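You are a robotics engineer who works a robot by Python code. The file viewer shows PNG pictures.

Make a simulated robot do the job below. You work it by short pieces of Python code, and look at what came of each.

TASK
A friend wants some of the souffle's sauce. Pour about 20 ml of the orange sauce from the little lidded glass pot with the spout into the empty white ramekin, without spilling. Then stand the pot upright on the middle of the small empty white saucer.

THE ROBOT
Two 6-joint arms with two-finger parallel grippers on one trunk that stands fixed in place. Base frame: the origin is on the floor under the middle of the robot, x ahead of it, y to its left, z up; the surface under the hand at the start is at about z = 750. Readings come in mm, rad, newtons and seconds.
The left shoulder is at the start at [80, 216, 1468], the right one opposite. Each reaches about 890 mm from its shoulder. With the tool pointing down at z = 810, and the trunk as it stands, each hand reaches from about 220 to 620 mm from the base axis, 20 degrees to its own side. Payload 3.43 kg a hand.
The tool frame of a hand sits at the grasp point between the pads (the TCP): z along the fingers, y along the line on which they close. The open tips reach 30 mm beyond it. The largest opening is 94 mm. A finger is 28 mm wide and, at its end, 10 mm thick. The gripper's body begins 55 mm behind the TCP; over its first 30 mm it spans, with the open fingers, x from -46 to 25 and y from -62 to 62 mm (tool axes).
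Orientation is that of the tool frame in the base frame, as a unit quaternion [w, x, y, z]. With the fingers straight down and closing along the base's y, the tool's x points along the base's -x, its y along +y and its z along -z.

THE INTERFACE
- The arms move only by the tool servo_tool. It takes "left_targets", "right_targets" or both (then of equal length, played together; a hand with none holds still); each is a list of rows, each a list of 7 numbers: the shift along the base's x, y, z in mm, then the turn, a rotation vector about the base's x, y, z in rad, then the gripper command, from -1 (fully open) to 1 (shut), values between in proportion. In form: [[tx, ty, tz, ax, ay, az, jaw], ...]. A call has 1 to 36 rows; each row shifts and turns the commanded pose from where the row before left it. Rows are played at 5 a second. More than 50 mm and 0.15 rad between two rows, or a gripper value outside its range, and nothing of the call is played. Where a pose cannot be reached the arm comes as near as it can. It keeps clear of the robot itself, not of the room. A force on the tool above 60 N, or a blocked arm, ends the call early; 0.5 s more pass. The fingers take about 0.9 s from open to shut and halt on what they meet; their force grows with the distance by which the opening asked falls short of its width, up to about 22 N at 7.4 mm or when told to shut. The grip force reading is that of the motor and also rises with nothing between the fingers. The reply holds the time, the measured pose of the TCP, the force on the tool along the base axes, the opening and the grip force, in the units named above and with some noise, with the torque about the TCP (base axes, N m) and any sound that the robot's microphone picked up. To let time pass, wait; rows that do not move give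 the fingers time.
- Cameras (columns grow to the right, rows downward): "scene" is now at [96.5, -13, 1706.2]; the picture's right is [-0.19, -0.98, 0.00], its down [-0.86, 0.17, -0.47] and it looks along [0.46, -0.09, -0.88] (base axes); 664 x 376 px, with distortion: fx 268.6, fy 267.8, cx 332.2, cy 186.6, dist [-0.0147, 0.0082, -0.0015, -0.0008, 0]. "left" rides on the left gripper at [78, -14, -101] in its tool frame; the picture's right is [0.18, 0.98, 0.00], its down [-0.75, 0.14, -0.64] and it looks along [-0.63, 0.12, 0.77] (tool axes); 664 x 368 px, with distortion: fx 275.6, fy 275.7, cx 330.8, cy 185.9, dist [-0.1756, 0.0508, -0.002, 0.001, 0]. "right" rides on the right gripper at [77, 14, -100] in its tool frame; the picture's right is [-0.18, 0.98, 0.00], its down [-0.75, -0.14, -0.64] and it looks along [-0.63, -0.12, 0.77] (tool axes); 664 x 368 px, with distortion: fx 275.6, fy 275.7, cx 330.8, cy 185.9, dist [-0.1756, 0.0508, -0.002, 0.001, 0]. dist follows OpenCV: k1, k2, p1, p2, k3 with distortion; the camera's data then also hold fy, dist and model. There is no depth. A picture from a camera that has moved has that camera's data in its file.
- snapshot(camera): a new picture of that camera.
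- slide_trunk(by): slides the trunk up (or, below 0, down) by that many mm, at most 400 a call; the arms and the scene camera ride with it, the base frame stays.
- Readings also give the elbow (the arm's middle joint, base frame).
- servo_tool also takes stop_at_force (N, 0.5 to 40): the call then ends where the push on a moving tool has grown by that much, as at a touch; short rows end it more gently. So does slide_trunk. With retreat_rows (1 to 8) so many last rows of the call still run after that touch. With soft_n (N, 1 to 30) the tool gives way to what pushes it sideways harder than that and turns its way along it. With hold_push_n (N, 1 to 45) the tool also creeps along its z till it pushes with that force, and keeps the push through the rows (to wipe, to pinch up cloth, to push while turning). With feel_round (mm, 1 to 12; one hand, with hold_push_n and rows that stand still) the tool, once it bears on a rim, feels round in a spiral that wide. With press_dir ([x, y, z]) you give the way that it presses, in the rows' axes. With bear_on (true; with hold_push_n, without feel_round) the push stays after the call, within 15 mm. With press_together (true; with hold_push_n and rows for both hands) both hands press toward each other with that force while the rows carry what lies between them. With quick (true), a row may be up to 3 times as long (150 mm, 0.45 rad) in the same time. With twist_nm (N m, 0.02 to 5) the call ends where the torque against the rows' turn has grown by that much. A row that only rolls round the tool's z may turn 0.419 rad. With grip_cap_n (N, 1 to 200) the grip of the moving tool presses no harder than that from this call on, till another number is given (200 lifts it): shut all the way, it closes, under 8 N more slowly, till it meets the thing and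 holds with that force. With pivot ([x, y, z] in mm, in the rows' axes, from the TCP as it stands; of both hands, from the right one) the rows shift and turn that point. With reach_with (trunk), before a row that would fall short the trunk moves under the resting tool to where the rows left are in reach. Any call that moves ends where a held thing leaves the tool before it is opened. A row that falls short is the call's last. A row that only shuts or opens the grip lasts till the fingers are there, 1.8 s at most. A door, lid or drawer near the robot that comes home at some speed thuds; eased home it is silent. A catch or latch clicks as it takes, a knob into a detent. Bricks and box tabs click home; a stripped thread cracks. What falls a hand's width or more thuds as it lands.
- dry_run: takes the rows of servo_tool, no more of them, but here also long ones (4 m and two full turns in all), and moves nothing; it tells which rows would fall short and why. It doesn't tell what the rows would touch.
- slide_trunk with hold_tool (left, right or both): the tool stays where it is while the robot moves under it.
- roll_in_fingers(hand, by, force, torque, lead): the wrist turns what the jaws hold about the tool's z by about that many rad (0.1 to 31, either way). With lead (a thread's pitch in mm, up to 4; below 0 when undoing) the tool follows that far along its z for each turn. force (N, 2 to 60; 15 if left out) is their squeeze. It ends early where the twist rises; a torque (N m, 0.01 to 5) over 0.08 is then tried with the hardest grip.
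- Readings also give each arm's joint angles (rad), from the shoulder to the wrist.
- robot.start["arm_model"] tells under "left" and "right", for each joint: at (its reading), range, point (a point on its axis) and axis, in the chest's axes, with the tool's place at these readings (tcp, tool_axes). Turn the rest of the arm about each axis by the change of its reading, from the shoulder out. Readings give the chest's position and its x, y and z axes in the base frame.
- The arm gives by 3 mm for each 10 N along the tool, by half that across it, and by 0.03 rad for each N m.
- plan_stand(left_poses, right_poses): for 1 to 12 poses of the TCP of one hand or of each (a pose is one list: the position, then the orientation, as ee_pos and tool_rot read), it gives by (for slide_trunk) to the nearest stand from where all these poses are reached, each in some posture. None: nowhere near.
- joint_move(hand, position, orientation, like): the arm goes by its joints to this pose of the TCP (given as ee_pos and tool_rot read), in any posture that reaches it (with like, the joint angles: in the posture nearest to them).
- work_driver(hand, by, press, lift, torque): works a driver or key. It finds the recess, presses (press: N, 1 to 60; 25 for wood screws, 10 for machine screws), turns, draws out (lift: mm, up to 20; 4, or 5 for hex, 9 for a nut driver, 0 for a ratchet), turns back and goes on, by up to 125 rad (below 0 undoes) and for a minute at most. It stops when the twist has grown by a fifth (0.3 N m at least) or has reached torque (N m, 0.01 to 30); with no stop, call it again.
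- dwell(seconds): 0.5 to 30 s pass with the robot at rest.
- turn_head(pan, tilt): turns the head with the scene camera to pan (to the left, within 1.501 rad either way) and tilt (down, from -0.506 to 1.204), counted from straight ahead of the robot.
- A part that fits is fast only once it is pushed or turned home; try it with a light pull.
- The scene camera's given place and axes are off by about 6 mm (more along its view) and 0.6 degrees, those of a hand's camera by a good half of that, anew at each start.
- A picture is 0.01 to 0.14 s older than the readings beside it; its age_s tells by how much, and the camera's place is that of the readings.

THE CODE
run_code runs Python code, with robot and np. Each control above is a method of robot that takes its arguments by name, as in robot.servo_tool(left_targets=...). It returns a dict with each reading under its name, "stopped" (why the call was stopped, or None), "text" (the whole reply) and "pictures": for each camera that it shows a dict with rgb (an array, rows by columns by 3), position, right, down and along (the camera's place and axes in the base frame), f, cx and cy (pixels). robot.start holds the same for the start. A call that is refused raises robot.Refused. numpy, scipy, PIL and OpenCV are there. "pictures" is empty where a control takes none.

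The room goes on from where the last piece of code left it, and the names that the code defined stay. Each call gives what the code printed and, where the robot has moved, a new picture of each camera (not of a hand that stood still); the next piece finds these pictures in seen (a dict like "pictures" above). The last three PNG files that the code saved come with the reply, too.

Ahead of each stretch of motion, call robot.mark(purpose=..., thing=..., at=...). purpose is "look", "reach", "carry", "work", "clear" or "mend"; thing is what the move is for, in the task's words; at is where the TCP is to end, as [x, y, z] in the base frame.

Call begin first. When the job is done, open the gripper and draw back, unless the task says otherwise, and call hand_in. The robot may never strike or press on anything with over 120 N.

Request:
begin()

```text
The code runs in /workdir/runs/start0.
time_s: 0.0
left_ee_pos: [516.8, 487.2, 1054.0]
left_tool_rot: [0.001, 0.0, 1.0, 0.0]
left_contact_force: [0.6, -0.2, 0.1]
left_wrist_torque: [0.03, 0.01, -0.02]
left_finger_gap: 94.1
left_finger_force: 0.0
left_joint angles: [0.553, 0.504, 0.0, 1.471, 0.0, -1.976, -0.553]
left_elbow: [256.0, 324.3, 1167.6]
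right_ee_pos: [529.5, -362.5, 1006.8]
right_tool_rot: [0.001, 0.001, 1.0, 0.001]
right_contact_force: [0.0, 0.5, -0.4]
right_wrist_torque: [0.02, -0.01, 0.02]
right_finger_gap: 93.9
right_finger_force: 0.0
right_joint angles: [0.316, 0.358, 0.0, 1.552, 0.0, -1.909, -0.316]
right_elbow: [236.0, -268.3, 1143.8]
trunk travel left (down, up): [-799.0, 41.0]
chest position: [1.3, -0.5, 1468.4]
chest axes: [[1.0, 0.0, -0.0003], [0.0, 1.0, 0.0], [0.0003, 0.0, 1.0]]
head pan, tilt: [-0.195, 1.079]
at 0 s; pictures: scene, right, left
```

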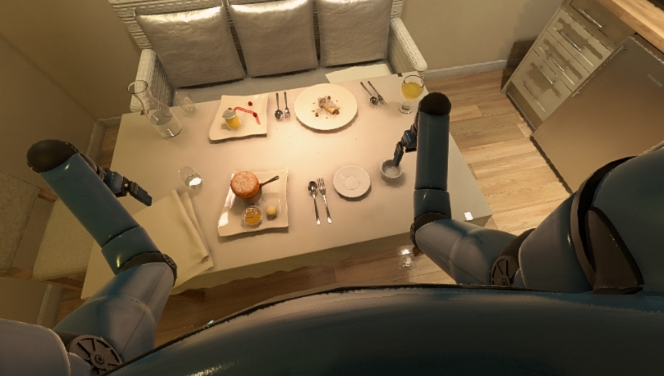

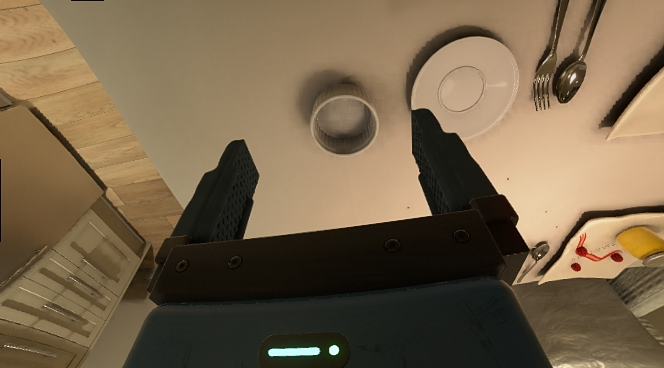

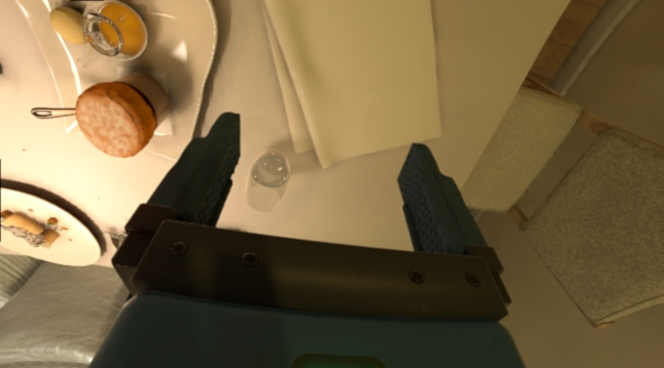

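```python
from PIL import Image
import cv2
P=robot.start['pictures']
print(robot.start.keys())
for k,v in P.items():
    print(k,{a:b for a,b in v.items() if a!='rgb'})
def crop(p,box,s,name):
    im=Image.fromarray(np.asarray(p['rgb']).astype(np.uint8)).crop(box)
    im=im.resize((int(im.width*s),int(im.height*s)),Image.BICUBIC); im.save(name)
crop(P['scene'],(190,150,330,250),7,'a.png')
crop(P['scene'],(110,60,440,160),4,'b.png')
crop(P['left'],(0,0,220,170),5,'c.png')
print(robot.start['arm_model'])
```

```text
dict_keys(['stopped', 'text', 'time_s', 'left_ee_pos', 'left_tool_rot', 'left_contact_force', 'left_wrist_torque', 'left_finger_gap', 'left_finger_force', 'left_joint angles', 'left_elbow', 'right_ee_pos', 'right_tool_rot', 'right_contact_force', 'right_wrist_torque', 'right_finger_gap', 'right_finger_force', 'right_joint angles', 'right_elbow', 'trunk travel left (down, up)', 'chest position', 'chest axes', 'head pan, tilt', 'pictures', 'arm_model'])
scene {'position': array([  96.5,  -13. , 1706.2]), 'right': array([-1.937e-01, -9.811e-01,  1.000e-04]), 'down': array([-0.8647,  0.1707, -0.4725]), 'along': array([ 0.4635, -0.0916, -0.8813]), 'f': 268.6, 'cx': 332.2, 'cy': 186.6, 'fy': 267.8, 'dist': array([-0.0147,  0.0082, -0.0015, -0.0008,  0.    ]), 'model': 'radial', 'age_s': 0.036}
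right {'position': array([ 453.3, -349.7, 1106. ]), 'right': array([0.1838, 0.983 , 0.001 ]), 'down': array([ 0.7537, -0.1416,  0.6419]), 'along': array([ 0.6311, -0.1173, -0.7667]), 'f': 275.6, 'cx': 330.8, 'cy': 185.9, 'fy': 275.7, 'dist': array([-0.1756,  0.0508, -0.002 ,  0.001 ,  0.    ]), 'model': 'radial', 'age_s': 0.026}
left {'position': array([ 438.9,  471.1, 1153.4]), 'right': array([-0.1851,  0.9827,  0.0015]), 'down': array([0.7543, 0.1411, 0.6413]), 'along': array([ 0.63  ,  0.1198, -0.7673]), 'f': 275.6, 'cx': 330.8, 'cy': 185.9, 'fy': 275.7, 'dist': array([-0.1756,  0.0508, -0.002 ,  0.001 ,  0.    ]), 'model': 'radial', 'age_s': 0.048}
{'left': {'at': [0.55379, 0.50405, 0.0, 1.47219, 0.0, -1.97624, -0.55379], 'range': [[-1.8675, 1.8675], [-1.15192, 2.16421], [0.0, 0.0], [0.03491, 2.56563], [-2.86234, 2.86234], [-2.00713, 2.00713], [-3.00197, 3.00197]], 'point': [[79.6, 215.6, 102.1], [79.6, 215.6, 0.2], [124.3, 243.2, -95.0], [256.2, 324.7, -299.2], [348.0, 381.5, -293.1], [516.7, 485.9, -207.9], [516.8, 485.9, -277.9]], 'axis': [[-0.0003, 0.0, 1.0], [0.5259, -0.8505, 0.0001], [0.0, 0.0, 0.0], [0.5259, -0.8505, 0.0001], [-0.7815, -0.4833, -0.3946], [0.5259, -0.8505, 0.0001], [-0.0003, -0.0001, 1.0]], 'slides': [False, False, False, False, False, False, False], 'tcp': [516.8, 485.9, -412.9], 'tool_axes': [[-1.0, -0.0001, -0.0003], [-0.0001, 1.0, 0.0001], [0.0003, 0.0001, -1.0]]}, 'right': {'at': [0.31556, 0.35779, 0.0, 1.55142, 0.0, -1.90922, -0.31556], 'range': [[-1.8675, 1.8675], [-1.15192, 2.16421], [0.0, 0.0], [0.03491, 2.56563], [-2.86234, 2.86234], [-2.00713, 2.00713], [-3.00197, 3.00197]], 'point': [[79.6, -215.7, 102.1], [79.6, -215.7, 0.2], [115.8, -227.5, -101.6], [233.3, -265.8, -326.3], [336.1, -299.4, -327.4], [529.7, -362.6, -255.7], [529.8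, -362.6, -325.7]], 'axis': [[0.0003, 0.0, -1.0], [-0.3103, -0.9506, -0.0001], [0.0, 0.0, 0.0], [-0.3103, -0.9506, -0.0001], [0.8966, -0.2927, 0.3323], [-0.3104, -0.9506, 0.0], [0.0003, -0.0001, -1.0]], 'slides': [False, False, False, False, False, False, False], 'tcp': [529.8, -362.6, -460.7], 'tool_axes': [[-1.0, 0.0, -0.0003], [0.0, 1.0, -0.0001], [0.0003, -0.0001, -1.0]]}}
at 0 s; pictures: a.png, b.png, c.png
```

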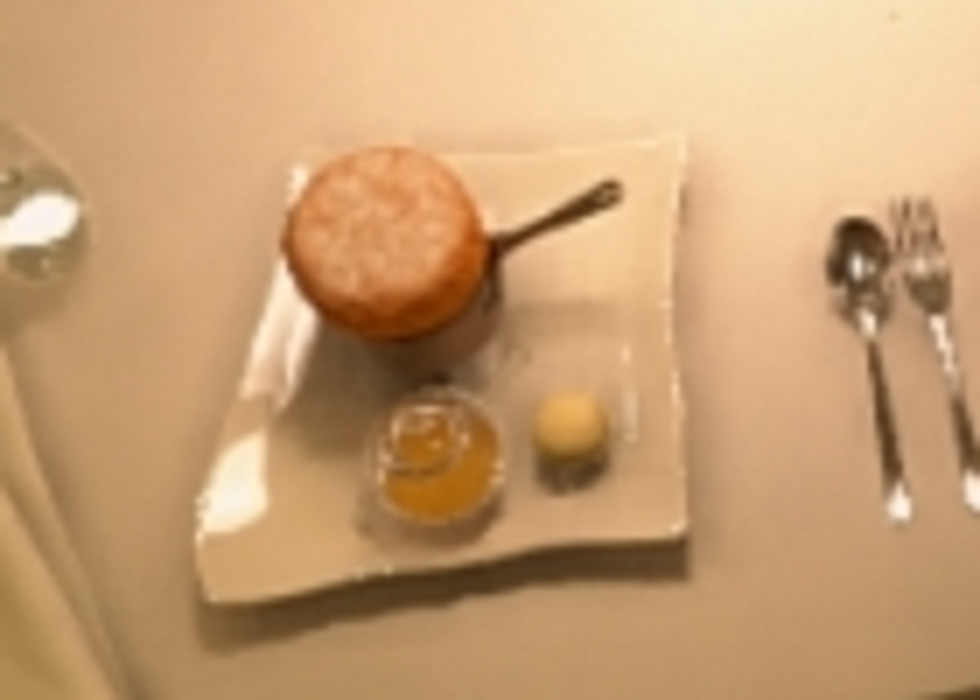

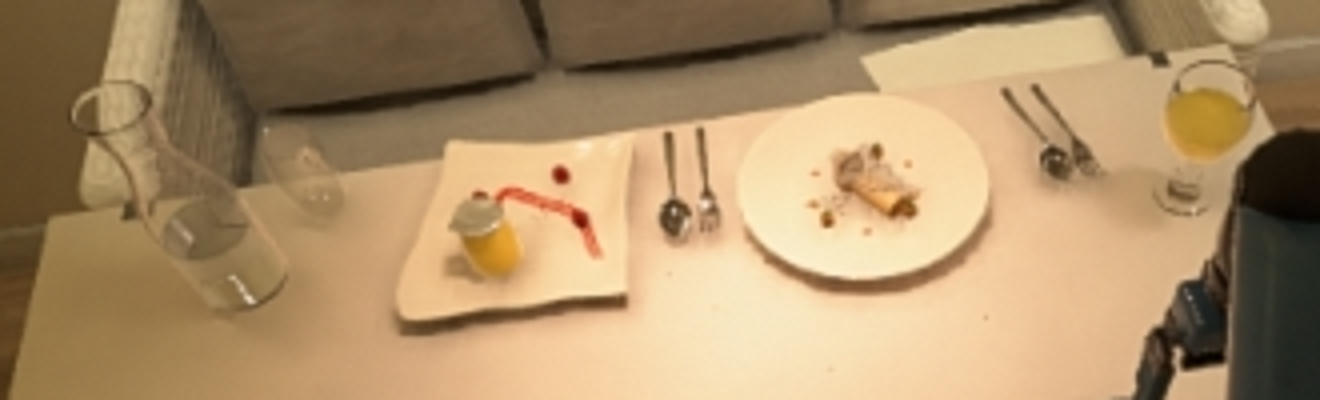

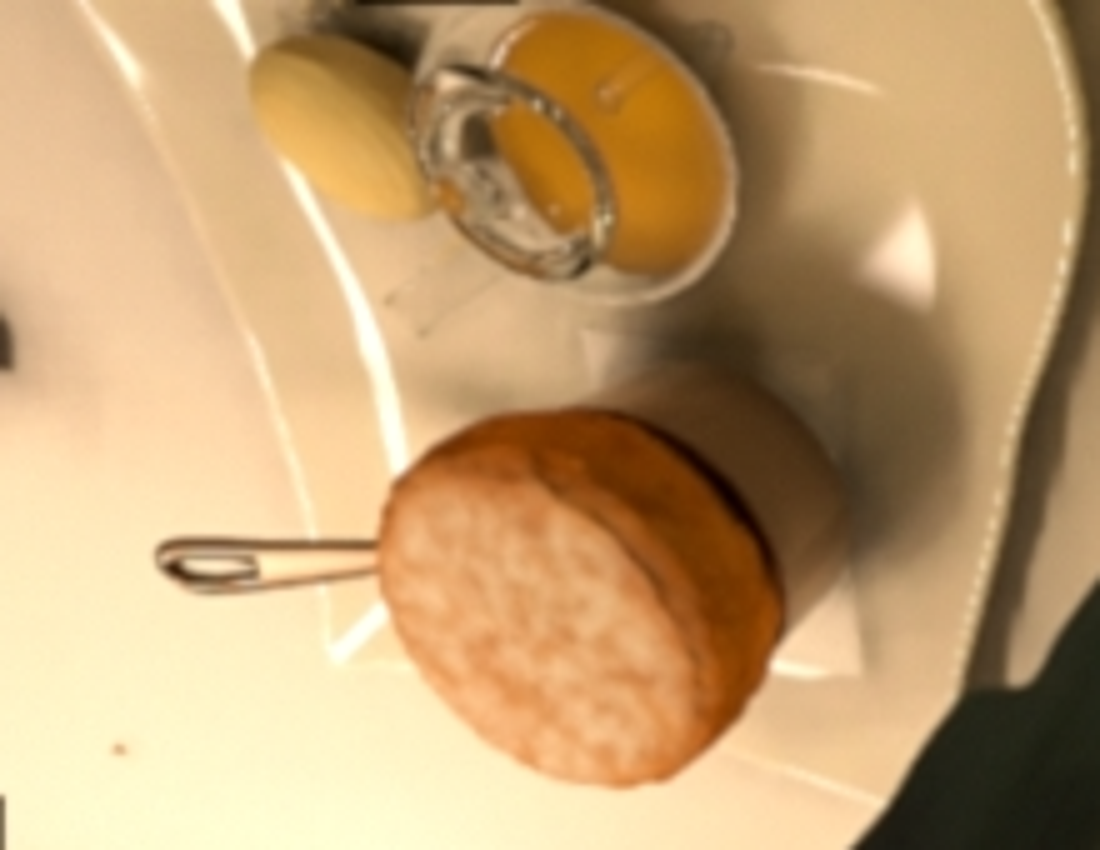

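```python
from scipy.spatial.transform import Rotation as Rot
def K(p): return np.array([[p['f'],0,p['cx']],[0,p['fy'],p['cy']],[0,0,1.]])
def Rc(p): return np.array([p['right'],p['down'],p['along']])
def ray(p,u,v):
    n=cv2.undistortPointsIter(np.array([[[u,v]]],float),K(p),np.array(p['dist'],float),None,None,(3,100,1e-9))[0,0]
    d=Rc(p).T@np.array([n[0],n[1],1]); return np.array(p['position'],float),d/np.linalg.norm(d)
def onz(p,u,v,z):
    o,d=ray(p,u,v); return o+d*(z-o[2])/d[2]
def proj(p,X):
    X=np.atleast_2d(np.array(X,float)); Y=(X-p['position'])@Rc(p).T
    uv,_=cv2.projectPoints(Y,np.zeros(3),np.zeros(3),K(p),np.array(p['dist'],float)); return uv[:,0]
def tri(*obs):
    A=np.zeros((3,3));b=np.zeros(3);rs=[]
    for p,u,v in obs:
        o,d=ray(p,u,v);M=np.eye(3)-np.outer(d,d);A+=M;b+=M@o;rs.append((o,M))
    X=np.linalg.solve(A,b); return X,[round(float(np.linalg.norm(M@(X-o))),1) for o,M in rs]
def avg(cam,n=12):
    ps=[robot.snapshot(camera=cam)['pictures'][cam] for i in range(n)]
    p=dict(ps[0]); p['rgb']=np.mean([q['rgb'].astype(float) for q in ps],0)
    for k in ('position','right','down','along'): p[k]=np.mean([q[k] for q in ps],0)
    return p
def crop(p,box,s,name,grid=10,gain=None,pts=None):
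    a=np.asarray(p['rgb']).astype(np.float32)[box[1]:box[3],box[0]:box[2]]
    a=cv2.resize(a,None,fx=s,fy=s,interpolation=cv2.INTER_CUBIC)
    if gain:
        bl=cv2.GaussianBlur(a,(0,0),s*3); a=a+gain*(a-bl)
    a=np.clip(a,0,255).astype(np.uint8).copy()
    if grid:
        for u in range((box[0]+grid-1)//grid*grid,box[2],grid):
            x=int((u-box[0]+.5)*s); cv2.line(a,(x,0),(x,8),(0,0,255),1); cv2.putText(a,str(u),(x-12,20),0,.38,(0,0,255),1)
        for v in range((box[1]+grid-1)//grid*grid,box[3],grid):
            y=int((v-box[1]+.5)*s); cv2.line(a,(0,y),(8,y),(0,0,255),1); cv2.putText(a,str(v),(10,y+4),0,.38,(0,0,255),1)
    if pts is not None:
        for u,v in pts:
            if abs(u)<5000 and abs(v)<5000: cv2.circle(a,(int((u-box[0]+.5)*s),int((v-box[1]+.5)*s)),1,(0,255,0),-1)
    Image.fromarray(a).save(name)
np.set_printoptions(precision=3,suppress=True)
S0=avg('scene');L0=avg('left');R0=avg('right')
crop(S0,(225,185,290,240),16,'a.png',gain=1.5)
crop(L0,(40,0,170,90),9,'b.png',gain=1.5)
crop(R0,(290,15,540,170),5,'c.png',gain=1)
print(tri((S0,253,216),(L0,121,29)))
print(tri((S0,250.5,212),(L0,103,34)))
print('ram',tri((S0,391,168),(R0,344.5,125)))
print('sau',tri((S0,352,181),(R0,462,88)))
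```

```text
(array([528.896, 203.482, 771.258]), [5.7, 5.7])
(array([529.381, 203.334, 807.209]), [5.2, 5.2])
ram (array([ 625.727, -363.106,  773.462]), [0.3, 0.3])
sau (array([ 608.902, -196.773,  750.22 ]), [0.2, 0.2])
at 0 s; pictures: a.png, b.png, c.png
```

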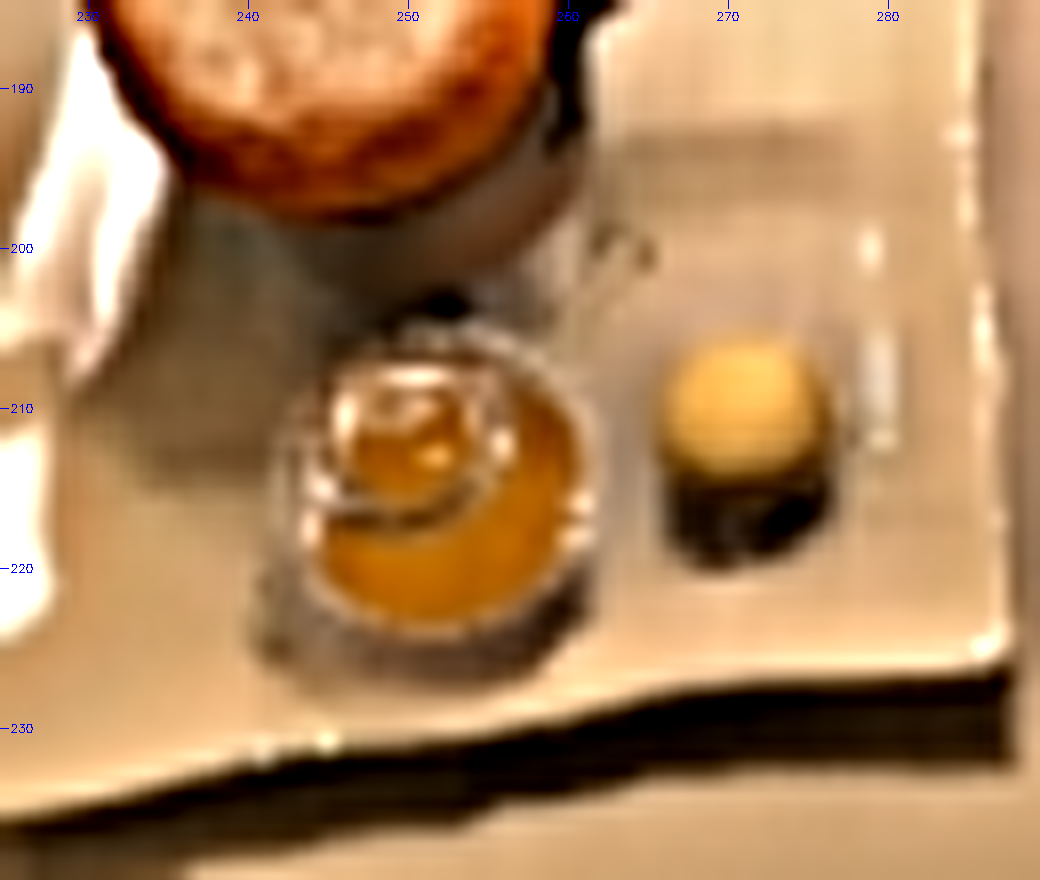

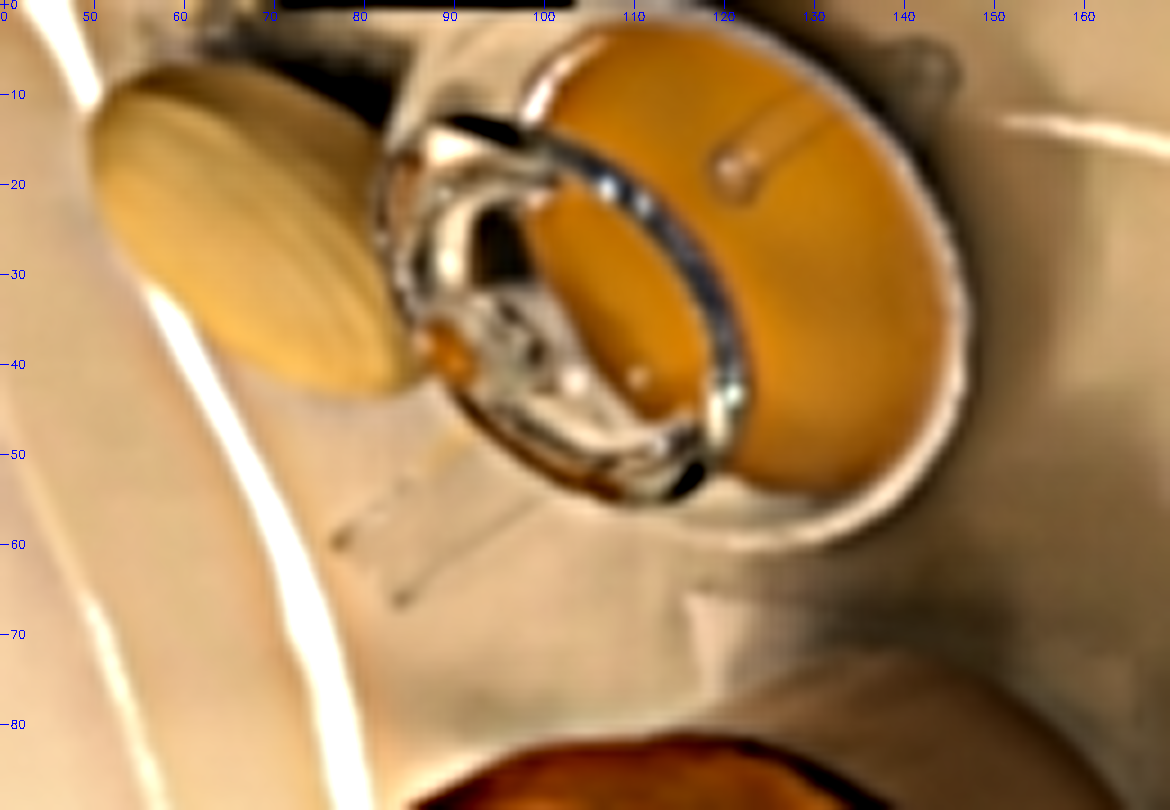

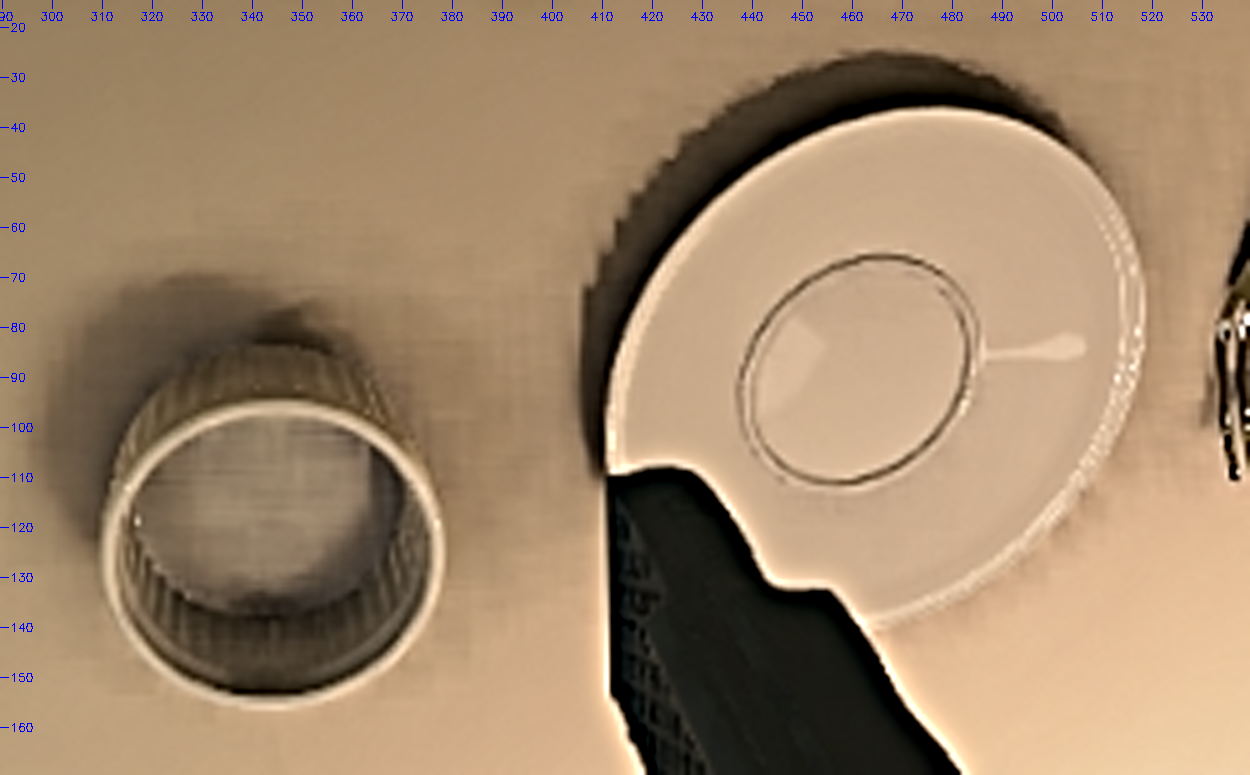

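```python
print('spout tip',tri((S0,263.5,200),(L0,80.5,63)))
print('lid ring',tri((S0,250,212),(L0,102,34)))
print('handle',tri((S0,241.5,224.5),(L0,143,8)))
print('quen',tri((S0,271,210),(L0,68,25)))
print('souffle top',tri((S0,243.5,182),(L0,108,124)))
print('pan handle end',tri((S0,278.5,176.5),(L0,31.5,112.5)))
from scipy.optimize import least_squares
AM=robot.start['arm_model']
IDX=[0,1,3,4,5,6]
def fk(h,q,cz=1468.4,full=False):
    m=AM[h];R=np.eye(3);t=np.zeros(3);pts=[]
    for i in range(7):
        a=np.array(m['axis'][i]);p=np.array(m['point'][i]);pts.append(R@p+t)
        if i==2: continue
        Ri=Rot.from_rotvec(a/np.linalg.norm(a)*(q[i]-m['at'][i])).as_matrix()
        t=t+R@(p-Ri@p);R=R@Ri
    c=np.array([0,0,cz])
    out=(R@np.array(m['tcp'])+t+c,R@np.array(m['tool_axes']).T)
    return out+(np.array(pts)+c,) if full else out
def ik(h,pos,Rm,q0,cz):
    m=AM[h];lo=np.array(m['range'])[IDX,0];hi=np.array(m['range'])[IDX,1]
    def ex(x):
        q=np.zeros(7);q[IDX]=x;return q
    def f(x):
        p,R=fk(h,ex(x),cz);return np.r_[p-pos,200*Rot.from_matrix(R@Rm.T).as_rotvec()]
    r=least_squares(f,np.clip(np.array(q0)[IDX],lo+1e-4,hi-1e-4),bounds=(lo,hi));return ex(r.x),np.linalg.norm(r.fun)
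def toolR(az,pitch,camtop=True):
    az=np.radians(az);ph=np.radians(pitch);s=np.array([np.cos(az),np.sin(az),0]);u=np.array([0,0,1.])
    z=np.cos(ph)*s-np.sin(ph)*u;x=np.sin(ph)*s+np.cos(ph)*u
    if not camtop:x=-x
    return np.c_[x,np.cross(z,x),z]
print(fk('left',robot.start['left_joint angles']))
for cz in (1468,1300,1250,1200,1150):
    print(cz)
    for ph in (25,35,45):
        q,e=ik('left',np.array([529,203,785.]),toolR(-50,ph),[.4,.5,0,1.4,1,-1.5,1.9],cz);print(' grasp',ph,q,round(e,1))
        for t in (0,45):
            s=np.array([np.cos(np.radians(-60)),np.sin(np.radians(-60)),0])
            q,e=ik('left',np.array([622,-363,845.])-80*s,toolR(-60,ph+t),[-.8,1,0,.6,.3,-1,2.7],cz);print('    pour',t,q,round(e,1))
crop(S0,(150,140,460,260),4,'a.png',gain=.7,grid=20)
crop(L0,(0,0,330,230),3.5,'b.png',gain=.7,grid=20)
```

```text
spout tip (array([571.951, 154.76 , 802.051]), [5.6, 5.6])
lid ring (array([528.558, 204.398, 810.121]), [5.4, 5.4])
handle (array([498.923, 244.65 , 778.878]), [5.0, 5.0])
quen (array([535.975, 134.769, 776.165]), [3.7, 3.7])
souffle top (array([629.101, 211.319, 855.812]), [3.9, 3.9])
pan handle end (array([640.497,  86.177, 836.782]), [4.7, 4.7])
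(array([ 516.922,  485.498, 1055.11 ]), array([[-1.   , -0.   , -0.001],
       [-0.   ,  1.   , -0.   ],
       [ 0.001, -0.   , -1.   ]]))
1468
 grasp 25 [ 0.367  0.434  0.     0.218  1.541 -1.006  0.736] 7.5
    pour 0 [-0.732  0.703  0.     0.218  2.045 -0.242  0.928] 70.8
    pour 45 [-0.773  0.844  0.     0.218  0.131 -0.563  2.785] 82.9
 grasp 35 [ 0.328  0.281  0.     0.613  1.241 -0.939  1.12 ] 0.0
    pour 0 [-0.738  0.736  0.     0.218  1.36  -0.195  1.599] 64.5
    pour 45 [-0.783  0.868  0.     0.218  0.054 -0.683  2.848] 97.6
 grasp 45 [ 0.27   0.216  0.     0.825  0.948 -0.914  1.44 ] 0.0
    pour 0 [-0.747  0.769  0.     0.218  0.688 -0.254  2.259] 63.4
    pour 45 [-0.792  0.888  0.     0.218  0.    -0.796  2.887] 114.8
1300
 grasp 25 [ 0.375  0.013  0.     1.464  1.141 -1.238  1.622] 0.0
    pour 0 [-0.705  0.58   0.     0.835  0.818 -0.43   2.222] 0.0
    pour 45 [-0.766  1.076  0.     0.218  0.116 -0.926  2.81 ] 11.9
 grasp 35 [ 0.328  0.016  0.     1.558  0.926 -1.272  1.793] 0.0
    pour 0 [-0.716  0.622  0.     0.86   0.487 -0.606  2.536] 0.0
    pour 45 [-0.78   1.096  0.     0.218  0.05  -1.044  2.858] 32.3
 grasp 45 [ 0.27   0.035  0.     1.622  0.722 -1.337  1.943] 0.0
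    pour 0 [-0.729  0.699  0.     0.809  0.322 -0.775  2.679] 0.0
    pour 45 [-0.792  1.111  0.     0.218  0.    -1.151  2.887] 54.1
1250
 grasp 25 [ 0.375 -0.005  0.     1.642  1.097 -1.308  1.773] 0.0
    pour 0 [-0.705  0.543  0.     1.057  0.597 -0.572  2.473] 0.0
    pour 45 [-0.765  1.075  0.     0.382  0.106 -1.123  2.83 ] 0.0
 grasp 35 [ 0.328  0.011  0.     1.72   0.894 -1.369  1.921] 0.0
    pour 0 [-0.716  0.599  0.     1.059  0.395 -0.764  2.654] 0.0
    pour 45 [-0.78   1.169  0.     0.218  0.049 -1.154  2.861] 19.8
 grasp 45 [ 0.27   0.042  0.     1.771  0.704 -1.455  2.046] 0.0
    pour 0 [-0.729  0.679  0.     1.002  0.278 -0.941  2.746] 0.0
    pour 45 [-0.792  1.182  0.     0.218  0.    -1.255  2.887] 42.4
1200
 grasp 25 [ 0.375 -0.002  0.     1.794  1.065 -1.382  1.914] 0.0
    pour 0 [-0.705  0.542  0.     1.216  0.487 -0.707  2.609] 0.0
    pour 45 [-0.765  1.019  0.     0.655  0.098 -1.339  2.853] 0.0
 grasp 35 [ 0.328  0.028  0.     1.859  0.875 -1.467  2.043] 0.0
    pour 0 [-0.716  0.607  0.     1.202  0.346 -0.905  2.728] 0.0
    pour 45 [-0.779  1.243  0.     0.218  0.048 -1.258  2.864] 10.2
 grasp 45 [ 0.27   0.07   0.     1.898  0.699 -1.573  2.146] 0.0
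    pour 0 [-0.729  0.692  0.     1.137  0.254 -1.082  2.792] 0.0
    pour 45 [-0.792  1.253  0.     0.218  0.    -1.355  2.887] 33.4
1150
 grasp 25 [ 0.375  0.024  0.     1.925  1.045 -1.459  2.051] 0.0
    pour 0 [-0.705  0.564  0.     1.336  0.423 -0.835  2.699] 0.0
    pour 45 [-0.765  1.035  0.     0.778  0.096 -1.478  2.867] 0.0
 grasp 35 [ 0.328  0.066  0.     1.977  0.869 -1.568  2.162] 0.0
    pour 0 [-0.716  0.637  0.     1.308  0.315 -1.034  2.782] 0.0
    pour 45 [-0.779  1.317  0.     0.218  0.047 -1.355  2.868] 3.4
 grasp 45 [ 0.27   0.119  0.     2.005  0.705 -1.692  2.247] 0.0
    pour 0 [-0.729  0.726  0.     1.233  0.239 -1.21   2.827] 0.0
    pour 45 [-0.792  1.324  0.     0.218  0.    -1.447  2.887] 27.0
at 0 s; pictures: a.png, b.png
```

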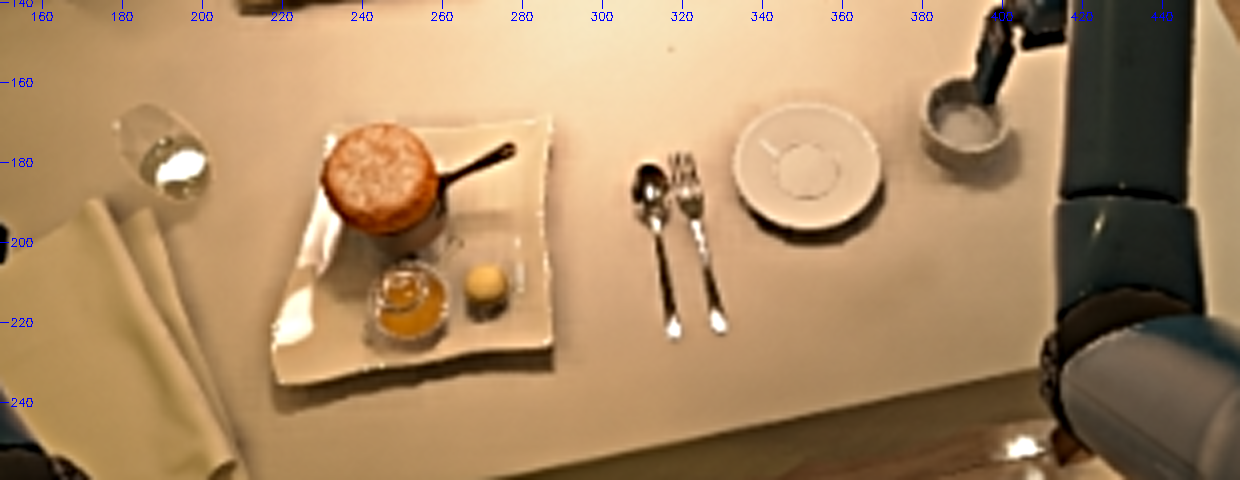

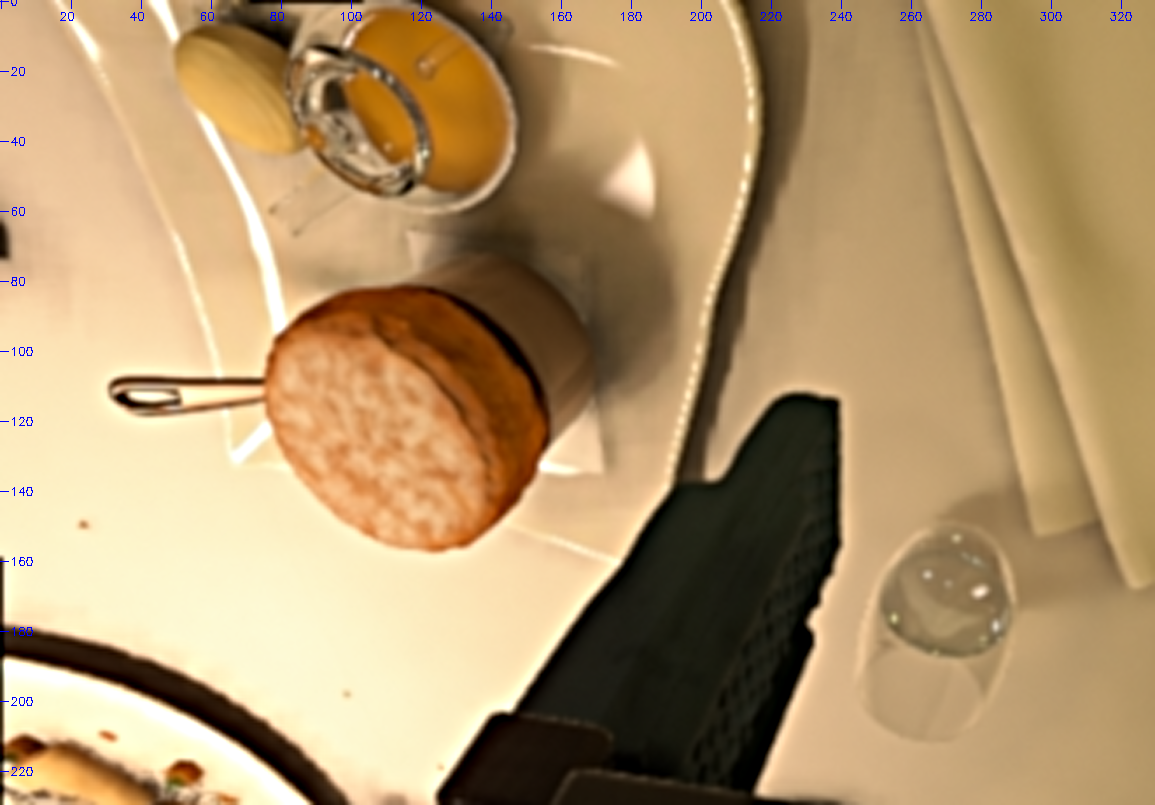

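```python
r=robot.snapshot(camera='left');print(r.keys());print(r['text'])
r=robot.dwell(seconds=2);print(r['text'])
```

```text
dict_keys(['stopped', 'text', 'taken', 'pictures'])
taken
time_s: 2.0
left_ee_pos: [516.8, 487.2, 1054.0]
left_tool_rot: [0.001, 0.0, 1.0, 0.0]
left_contact_force: [0.2, -0.3, -0.2]
left_mean force: [-0.14, 0.15, -0.05]
left_wrist_torque: [-0.01, 0.01, 0.02]
left_finger_gap: 94.1
left_finger_force: 0.1
left_joint angles: [0.553, 0.504, 0.0, 1.471, 0.0, -1.976, -0.553]
left_elbow: [256.0, 324.3, 1167.6]
right_ee_pos: [529.5, -362.6, 1006.9]
right_tool_rot: [0.001, 0.001, 1.0, 0.001]
right_contact_force: [-0.4, -0.6, 0.2]
right_mean force: [0.25, -0.12, 0.03]
right_wrist_torque: [0.02, -0.03, -0.01]
right_finger_gap: 93.9
right_finger_force: 0.1
right_joint angles: [0.316, 0.358, 0.0, 1.552, 0.0, -1.909, -0.316]
right_elbow: [236.0, -268.3, 1143.8]
trunk travel left (down, up): [-799.0, 41.0]
chest position: [1.3, -0.5, 1468.4]
chest axes: [[1.0, 0.0, -0.0003], [0.0, 1.0, 0.0], [0.0003, 0.0, 1.0]]
head pan, tilt: [-0.195, 1.079]
at 2 s; pictures: scene
```

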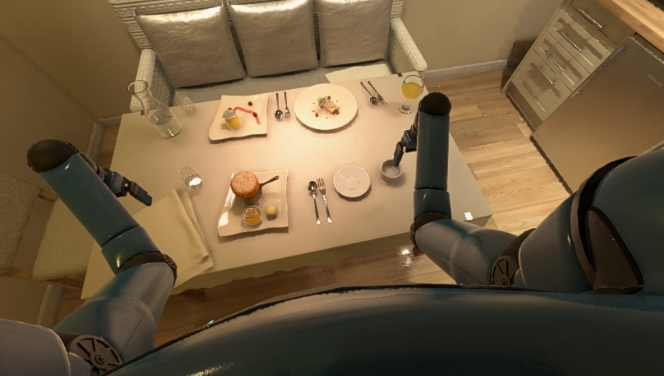

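```python
def boxpts(x,y,z,st=8):
    g=[np.linspace(a,b,max(2,int((b-a)/st)+1)) for a,b in (x,y,z)]
    G=np.stack(np.meshgrid(*g,indexing='ij'),-1); m=np.zeros(G.shape[:3],bool)
    m[[0,-1]]=1;m[:,[0,-1]]=1;m[:,:,[0,-1]]=1; return G[m]
def handpts(h,gap=94):
    sg=-1 if h=='left' else 1
    return np.vstack([boxpts((-14,14),(gap/2,gap/2+14),(-55,30)),boxpts((-14,14),(-gap/2-14,-gap/2),(-55,30)),
        boxpts((-46,25),(-62,62),(-85,-55)),boxpts((-50,45),(-65,65),(-140,-85)),boxpts((-45,45),(-45,45),(-245,-140)),boxpts((45,100),(sg*14-30,sg*14+30),(-130,-85))])
from scipy.spatial import cKDTree
CAM={'left':(np.array([78,-14,-101.]),),'right':(np.array([77,14,-100.]),)}
def q2R(q): return Rot.from_quat([q[1],q[2],q[3],q[0]]).as_matrix()
def R2q(R): q=Rot.from_matrix(R).as_quat(); return [q[3],q[0],q[1],q[2]]
for h,p in (('left',L0),('right',R0)):
    R=q2R(robot.start[h+'_tool_rot']);t=np.array(robot.start[h+'_ee_pos'])
    CAM[h]=(R.T@(p['position']-t),Rc(p)@R)
def vcam(h,t,R):
    p=dict(L0 if h=='left' else R0);p['position']=t+R@CAM[h][0];M=CAM[h][1]@R.T
    p['right'],p['down'],p['along']=M;return p
def sdir(az): return np.array([np.cos(np.radians(az)),np.sin(np.radians(az)),0])
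UP=np.array([0,0,1.])
ram=np.array([620,-362,770.]);s=sdir(-62)
LP=np.vstack([handpts('left',76)@toolR(-62,30+t).T+(ram-90*s+UP*(50+t)) for t in (0,20,40)]);T=cKDTree(LP)
for az in (20,35,50,65):
  for d,el in ((300,48),(330,46)):
    for lean in (10,):
      R=Rot.from_rotvec(np.radians(lean)*np.cross(sdir(-30),UP)).as_matrix()@toolR(az+15,80,False)
      c=ram+d*(-np.cos(np.radians(el))*sdir(az)+np.sin(np.radians(el))*UP);t=c-R@CAM['right'][0]
      q,e=ik('right',t,R,robot.start['right_joint angles'],1220)
      cl=T.query(handpts('right')@R.T+t)[0].min()
      print(az,d,t.round(),q,round(e,1),'clear',round(cl),proj(vcam('right',t,R),[ram,ram-10*s+45*UP,ram-80*s+65*UP]).round().tolist(), fk('right',q,1220,True)[2][3].round())
```

```text
20 300 [ 526. -395.  918.] [ 0.444  0.375  0.     1.99   0.165 -2.007 -0.967] 22.5 clear 10 [[340.0, 120.0], [346.0, 152.0], [421.0, 172.0]] [ 231. -287.  897.]
20 330 [ 499. -405.  933.] [ 0.496  0.322  0.     2.094  0.19  -2.007 -0.996] 35.4 clear 38 [[338.0, 130.0], [344.0, 159.0], [410.0, 177.0]] [ 211. -287.  888.]
35 300 [ 537. -422.  915.] [ 0.494  0.443  0.     1.871  0.199 -2.007 -1.264] 22.0 clear 35 [[344.0, 131.0], [349.0, 165.0], [417.0, 197.0]] [ 246. -305.  909.]
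35 330 [ 514. -438.  929.] [ 0.554  0.409  0.     1.949  0.224 -2.007 -1.301] 34.3 clear 64 [[342.0, 141.0], [347.0, 172.0], [408.0, 201.0]] [ 231. -309.  902.]
50 300 [ 554. -445.  910.] [ 0.52   0.531  0.     1.717  0.206 -2.007 -1.555] 18.9 clear 61 [[346.0, 144.0], [349.0, 179.0], [407.0, 220.0]] [ 267. -323.  927.]
50 330 [ 536. -467.  925.] [ 0.579  0.521  0.     1.762  0.227 -2.007 -1.596] 29.6 clear 90 [[344.0, 153.0], [347.0, 186.0], [399.0, 223.0]] [ 257. -332.  924.]
65 300 [ 577. -463.  906.] [ 0.523  0.636  0.     1.534  0.189 -2.007 -1.837] 12.0 clear 78 [[345.0, 156.0], [347.0, 192.0], [392.0, 240.0]] [ 292. -338.  951.]
65 330 [ 565. -489.  921.] [ 0.578  0.653  0.     1.537  0.203 -2.007 -1.88 ] 19.7 clear 105 [[343.0, 166.0], [345.0, 199.0], [386.0, 242.0]] [ 289. -352.  955.]
at 2 s; pictures: none, as the robot has not moved
```

```python
for az in (20,30,40):
  for d,el in ((300,47),(325,46)):
    for lean,pit in ((22,85),(22,75)):
      R=Rot.from_rotvec(np.radians(lean)*np.cross(sdir(-30),UP)).as_matrix()@toolR(az+25,pit,False)
      c=ram+d*(-np.cos(np.radians(el))*sdir(az)+np.sin(np.radians(el))*UP);t=c-R@CAM['right'][0]
      q,e=ik('right',t,R,robot.start['right_joint angles'],1230)
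      cl=T.query(handpts('right')@R.T+t)[0].min()
      print(az,d,pit,t.round(),q,round(e,1),'clear',round(cl),proj(vcam('right',t,R),[ram,ram-10*s+45*UP,ram-80*s+65*UP]).round().tolist(), fk('right',q,1230,True)[2][3].round())
```

```text
20 300 85 [ 524. -397.  917.] [ 0.404  0.33   0.     2.052  0.039 -1.969 -1.183] 0.0 clear 19 [[357.0, 124.0], [354.0, 157.0], [421.0, 196.0]] [ 220. -276.  899.]
20 300 75 [ 529. -384.  933.] [ 0.452  0.321  0.     2.096  0.237 -1.939 -1.147] 0.0 clear 19 [[349.0, 74.0], [347.0, 109.0], [414.0, 148.0]] [ 214. -281.  898.]
20 325 85 [ 504. -405.  931.] [ 0.442  0.312  0.     2.125  0.058 -2.007 -1.207] 4.4 clear 39 [[355.0, 129.0], [352.0, 159.0], [413.0, 195.0]] [ 212. -278.  897.]
20 325 75 [ 509. -391.  947.] [ 0.492  0.32   0.     2.161  0.264 -2.007 -1.158] 0.0 clear 39 [[347.0, 79.0], [345.0, 111.0], [406.0, 147.0]] [ 211. -286.  898.]
30 300 85 [ 530. -419.  911.] [ 0.448  0.361  0.     1.985  0.062 -1.949 -1.39 ] 0.0 clear 36 [[360.0, 142.0], [356.0, 176.0], [417.0, 222.0]] [ 226. -286.  904.]
30 300 75 [ 534. -404.  927.] [ 0.497  0.362  0.     2.018  0.27  -1.953 -1.352] 0.0 clear 36 [[353.0, 93.0], [349.0, 128.0], [409.0, 174.0]] [ 223. -293.  904.]
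30 325 85 [ 512. -430.  926.] [ 0.491  0.361  0.     2.043  0.082 -2.007 -1.418] 0.3 clear 57 [[358.0, 147.0], [354.0, 178.0], [409.0, 220.0]] [ 223. -292.  904.]
30 325 75 [ 515. -415.  941.] [ 0.542  0.362  0.     2.072  0.298 -2.007 -1.367] 1.6 clear 57 [[351.0, 98.0], [347.0, 130.0], [402.0, 172.0]] [ 219. -300.  904.]
40 300 85 [ 540. -440.  906.] [ 0.481  0.4    0.     1.903  0.076 -1.923 -1.592] 0.0 clear 56 [[361.0, 161.0], [356.0, 195.0], [408.0, 247.0]] [ 235. -297.  911.]
40 300 75 [ 541. -423.  920.] [ 0.528  0.411  0.     1.923  0.284 -1.96  -1.555] 0.0 clear 52 [[353.0, 112.0], [349.0, 147.0], [401.0, 198.0]] [ 234. -306.  913.]
40 325 85 [ 524. -453.  920.] [ 0.527  0.407  0.     1.948  0.096 -1.977 -1.623] 0.0 clear 75 [[358.0, 165.0], [354.0, 197.0], [402.0, 245.0]] [ 233. -305.  912.]
40 325 75 [ 525. -437.  935.] [ 0.575  0.416  0.     1.965  0.31  -2.007 -1.574] 1.9 clear 75 [[351.0, 117.0], [347.0, 149.0], [395.0, 196.0]] [ 231. -314.  914.]
at 2 s; pictures: none, as the robot has not moved
```

```python
last=r
def pose(h,r=None):
    r=r or last; return np.array(r[h+'_ee_pos'],float),q2R(r[h+'_tool_rot'])
def ease(n,a=.25):
    t=(np.arange(n)+.5)/n; v=np.minimum(1,np.minimum(t,1-t)/a); c=np.cumsum(v); return c/c[-1]
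def line(p0,R0_,p1,R1,n):
    rv=Rot.from_matrix(R1@R0_.T).as_rotvec()
    return [(p0+(p1-p0)*u,Rot.from_rotvec(rv*u).as_matrix()@R0_) for u in ease(n)]
def rows(p0,R0_,path,jaw):
    out=[];js=np.broadcast_to(jaw,(len(path),))
    for (p,R),j in zip(path,js):
        out.append([*map(float,p-p0),*map(float,Rot.from_matrix(R@R0_.T).as_rotvec()),float(j)]);p0,R0_=p,R
    return out
def brief(r,h='left'):
    print('t',r['time_s'],'stopped',r['stopped'],{k[len(h)+1:]:v for k,v in r.items() if k.startswith(h)},r['chest position'])
    for l in r['text'].split('\n'):
        if not l.startswith(('left_','right_','time_s','trunk','chest','head')): print('  >',l)
cmd={h:pose(h) for h in ('left','right')}
az,d,el=35,310,47
RW=Rot.from_rotvec(np.radians(21)*np.cross(sdir(-30),UP)).as_matrix()@toolR(az+20,74,False)
tW=ram+d*(-np.cos(np.radians(el))*sdir(az)+np.sin(np.radians(el))*UP)-RW@CAM['right'][0]
print(tW,ik('right',tW,RW,robot.start['right_joint angles'],1230),T.query(handpts('right')@RW.T+tW)[0].min(),proj(vcam('right',tW,RW),[ram,ram-10*s+45*UP,ram-80*s+65*UP]))
DZ=cmd['right'][0][2]-tW[2];print(DZ)
RG=toolR(-50,30);tP=np.array([473,269,880.])
pl=line(*cmd['left'],tP+DZ*UP,RG,24);pr=line(*cmd['right'],tW+DZ*UP,RW,24)
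rl=rows(*cmd['left'],pl,-1);rr=rows(*cmd['right'],pr,-1)
q=robot.start['left_joint angles']
for p,R in pl[1::2]:
    q,e=ik('left',p,R,q,1468);print(q,round(e,1))
print(robot.dry_run(left_targets=rl,right_targets=rr)['text'])
print(ik('left',tP,RG,q,1230),proj(vcam('left',tP,RG),[[529,203,785],[572,155,802],[629,211,800]]))
```

```text
[ 536.849 -420.979  934.87 ] (array([ 0.537,  0.408,  0.   ,  1.974,  0.309, -1.976, -1.367]), np.float64(8.899827105036824e-14)) 48.99029277250013 [[364.019  95.271]
 [362.449 129.305]
 [420.529 173.261]]
72.0295591208278
[ 0.556  0.506  0.     1.459  0.016 -1.983 -0.512] 0.0
[ 0.556  0.507  0.     1.432  0.065 -2.007 -0.381] 1.8
[ 0.562  0.497  0.     1.392  0.165 -2.007 -0.16 ] 10.5
[ 0.574  0.476  0.     1.358  0.304 -2.007  0.105] 14.9
[ 0.59   0.44   0.     1.35   0.45  -2.007  0.368] 12.2
[ 0.605  0.392  0.     1.363  0.59  -2.007  0.627] 2.6
[ 0.62   0.32   0.     1.392  0.722 -1.947  0.869] 0.0
[ 0.63   0.229  0.     1.437  0.838 -1.847  1.093] 0.0
[ 0.629  0.126  0.     1.49   0.935 -1.717  1.3  ] 0.0
[ 0.617  0.033  0.     1.536  1.003 -1.585  1.462] 0.0
[ 0.603 -0.024  0.     1.563  1.037 -1.494  1.555] 0.0
[ 0.596 -0.043  0.     1.572  1.048 -1.462  1.586] 0.0
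left hand would fall short: row 5, 6, 7, 8, 9, 10, 11, 13 (row 5: joint 5 at its end (1 is at the shoulder); short by 10.0 mm and 0.105 rad; another posture of the arm reaches the last pose; with reach_with the robot looks for a place from which the rows are in reach)
(array([ 0.596,  0.005,  0.   ,  2.048,  1.059, -1.725,  2.04 ]), np.float64(1.1146775598882684e-12)) [[323.398 128.341]
 [330.741  61.626]
 [245.808  54.287]]
at 2 s; pictures: scene
```

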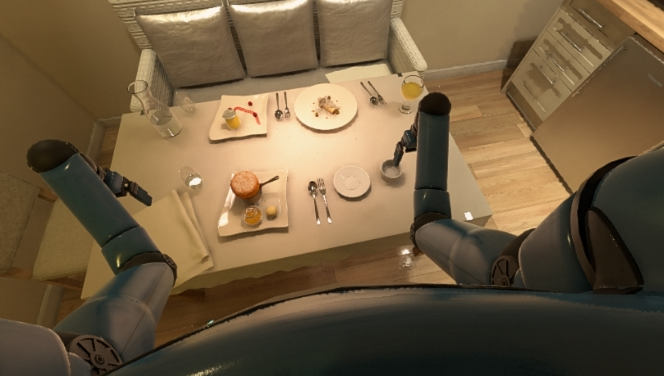

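```python
q0=np.array(robot.start['left_joint angles']);q1,e=ik('left',tP+DZ*UP,RG,q,1468.4)
pl=[fk('left',q0+(q1-q0)*u) for u in ease(24)];pl[-1]=(tP+DZ*UP,RG)
rl=rows(*cmd['left'],pl,-1)
print(np.array([p for p,R in pl])[::3], np.linalg.norm(np.array(rl)[:,3:6],axis=1).max())
dr=robot.dry_run(left_targets=rl,right_targets=rr);print(dr)
if 'fall short' not in dr['text'] and np.linalg.norm(np.array(rl)[:,3:6],axis=1).max()<.15:
    robot.mark(purpose='reach',thing='the little lidded glass pot',at=list(tP+DZ*UP))
    last=robot.servo_tool(left_targets=rl,right_targets=rr);brief(last);brief(last,'right')
    cmd={'left':pl[-1],'right':pr[-1]}
    L1=avg('left');R1=avg('right')
    crop(L1,(200,60,420,230),5,'a.png',gain=1)
```

```text
[[ 516.918  484.54  1053.953]
 [ 516.574  469.722 1037.303]
 [ 514.151  435.931 1006.428]
 [ 508.916  396.028  979.81 ]
 [ 501.41   356.424  961.989]
 [ 492.033  319.439  952.512]
 [ 481.414  287.947  950.258]
 [ 474.392  271.811  951.588]] 0.15165752790973455
{'stopped': None, 'text': 'every row is in reach', 'every row is in reach': '', 'pictures': {}}
at 2 s; pictures: scene
```

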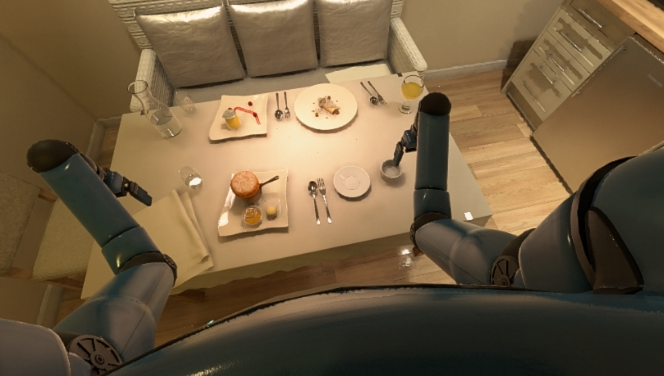

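```python
pl=[fk('left',q0+(q1-q0)*u) for u in ease(26)];pl[-1]=(tP+DZ*UP,RG)
pr=line(*cmd['right'],tW+DZ*UP,RW,26)
rl=rows(*cmd['left'],pl,-1);rr=rows(*cmd['right'],pr,-1)
robot.mark(purpose='reach',thing='the little lidded glass pot',at=[float(x) for x in tP+DZ*UP])
last=robot.servo_tool(left_targets=rl,right_targets=rr);brief(last);brief(last,'right')
cmd={'left':pl[-1],'right':pr[-1]}
L1=avg('left');R1=avg('right');st1=last
crop(L1,(200,60,420,230),5,'a.png',gain=1)
```

```text
t 7.6 stopped None {'ee_pos': [475.2, 267.4, 953.0], 'tool_rot': [0.212, 0.784, -0.366, 0.454], 'contact_force': [0.4, -0.4, -0.1], 'wrist_torque': [-0.03, 0.01, 0.0], 'finger_gap': 94.1, 'finger_force': 0.1, 'joint angles': [0.593, -0.042, 0.0, 1.574, 1.052, -1.463, 1.588], 'elbow': [97.1, 226.1, 1107.0], "joints allow a turn about the tool's z of": [4.538, -1.396]} [0.9, -0.7, 1468.4]
  > left joints allow a turn about the tool's z of: [4.538, -1.396]
  > right joints allow a turn about the tool's z of: [4.363, -1.396]
t 7.6 stopped None {'ee_pos': [537.4, -421.9, 1006.2], 'tool_rot': [0.219, -0.47, 0.851, -0.089], 'contact_force': [-0.7, -0.6, 0.2], 'wrist_torque': [0.03, -0.01, 0.01], 'finger_gap': 93.9, 'finger_force': 0.0, 'joint angles': [0.538, 0.206, 0.0, 1.695, 0.284, -1.515, -1.506], 'elbow': [175.3, -272.1, 1123.0], "joints allow a turn about the tool's z of": [4.363, -1.396]} [0.9, -0.7, 1468.4]
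  > left joints allow a turn about the tool's z of: [4.538, -1.396]
  > right joints allow a turn about the tool's z of: [4.363, -1.396]
at 8 s; pictures: scene, right, left, a.png
```

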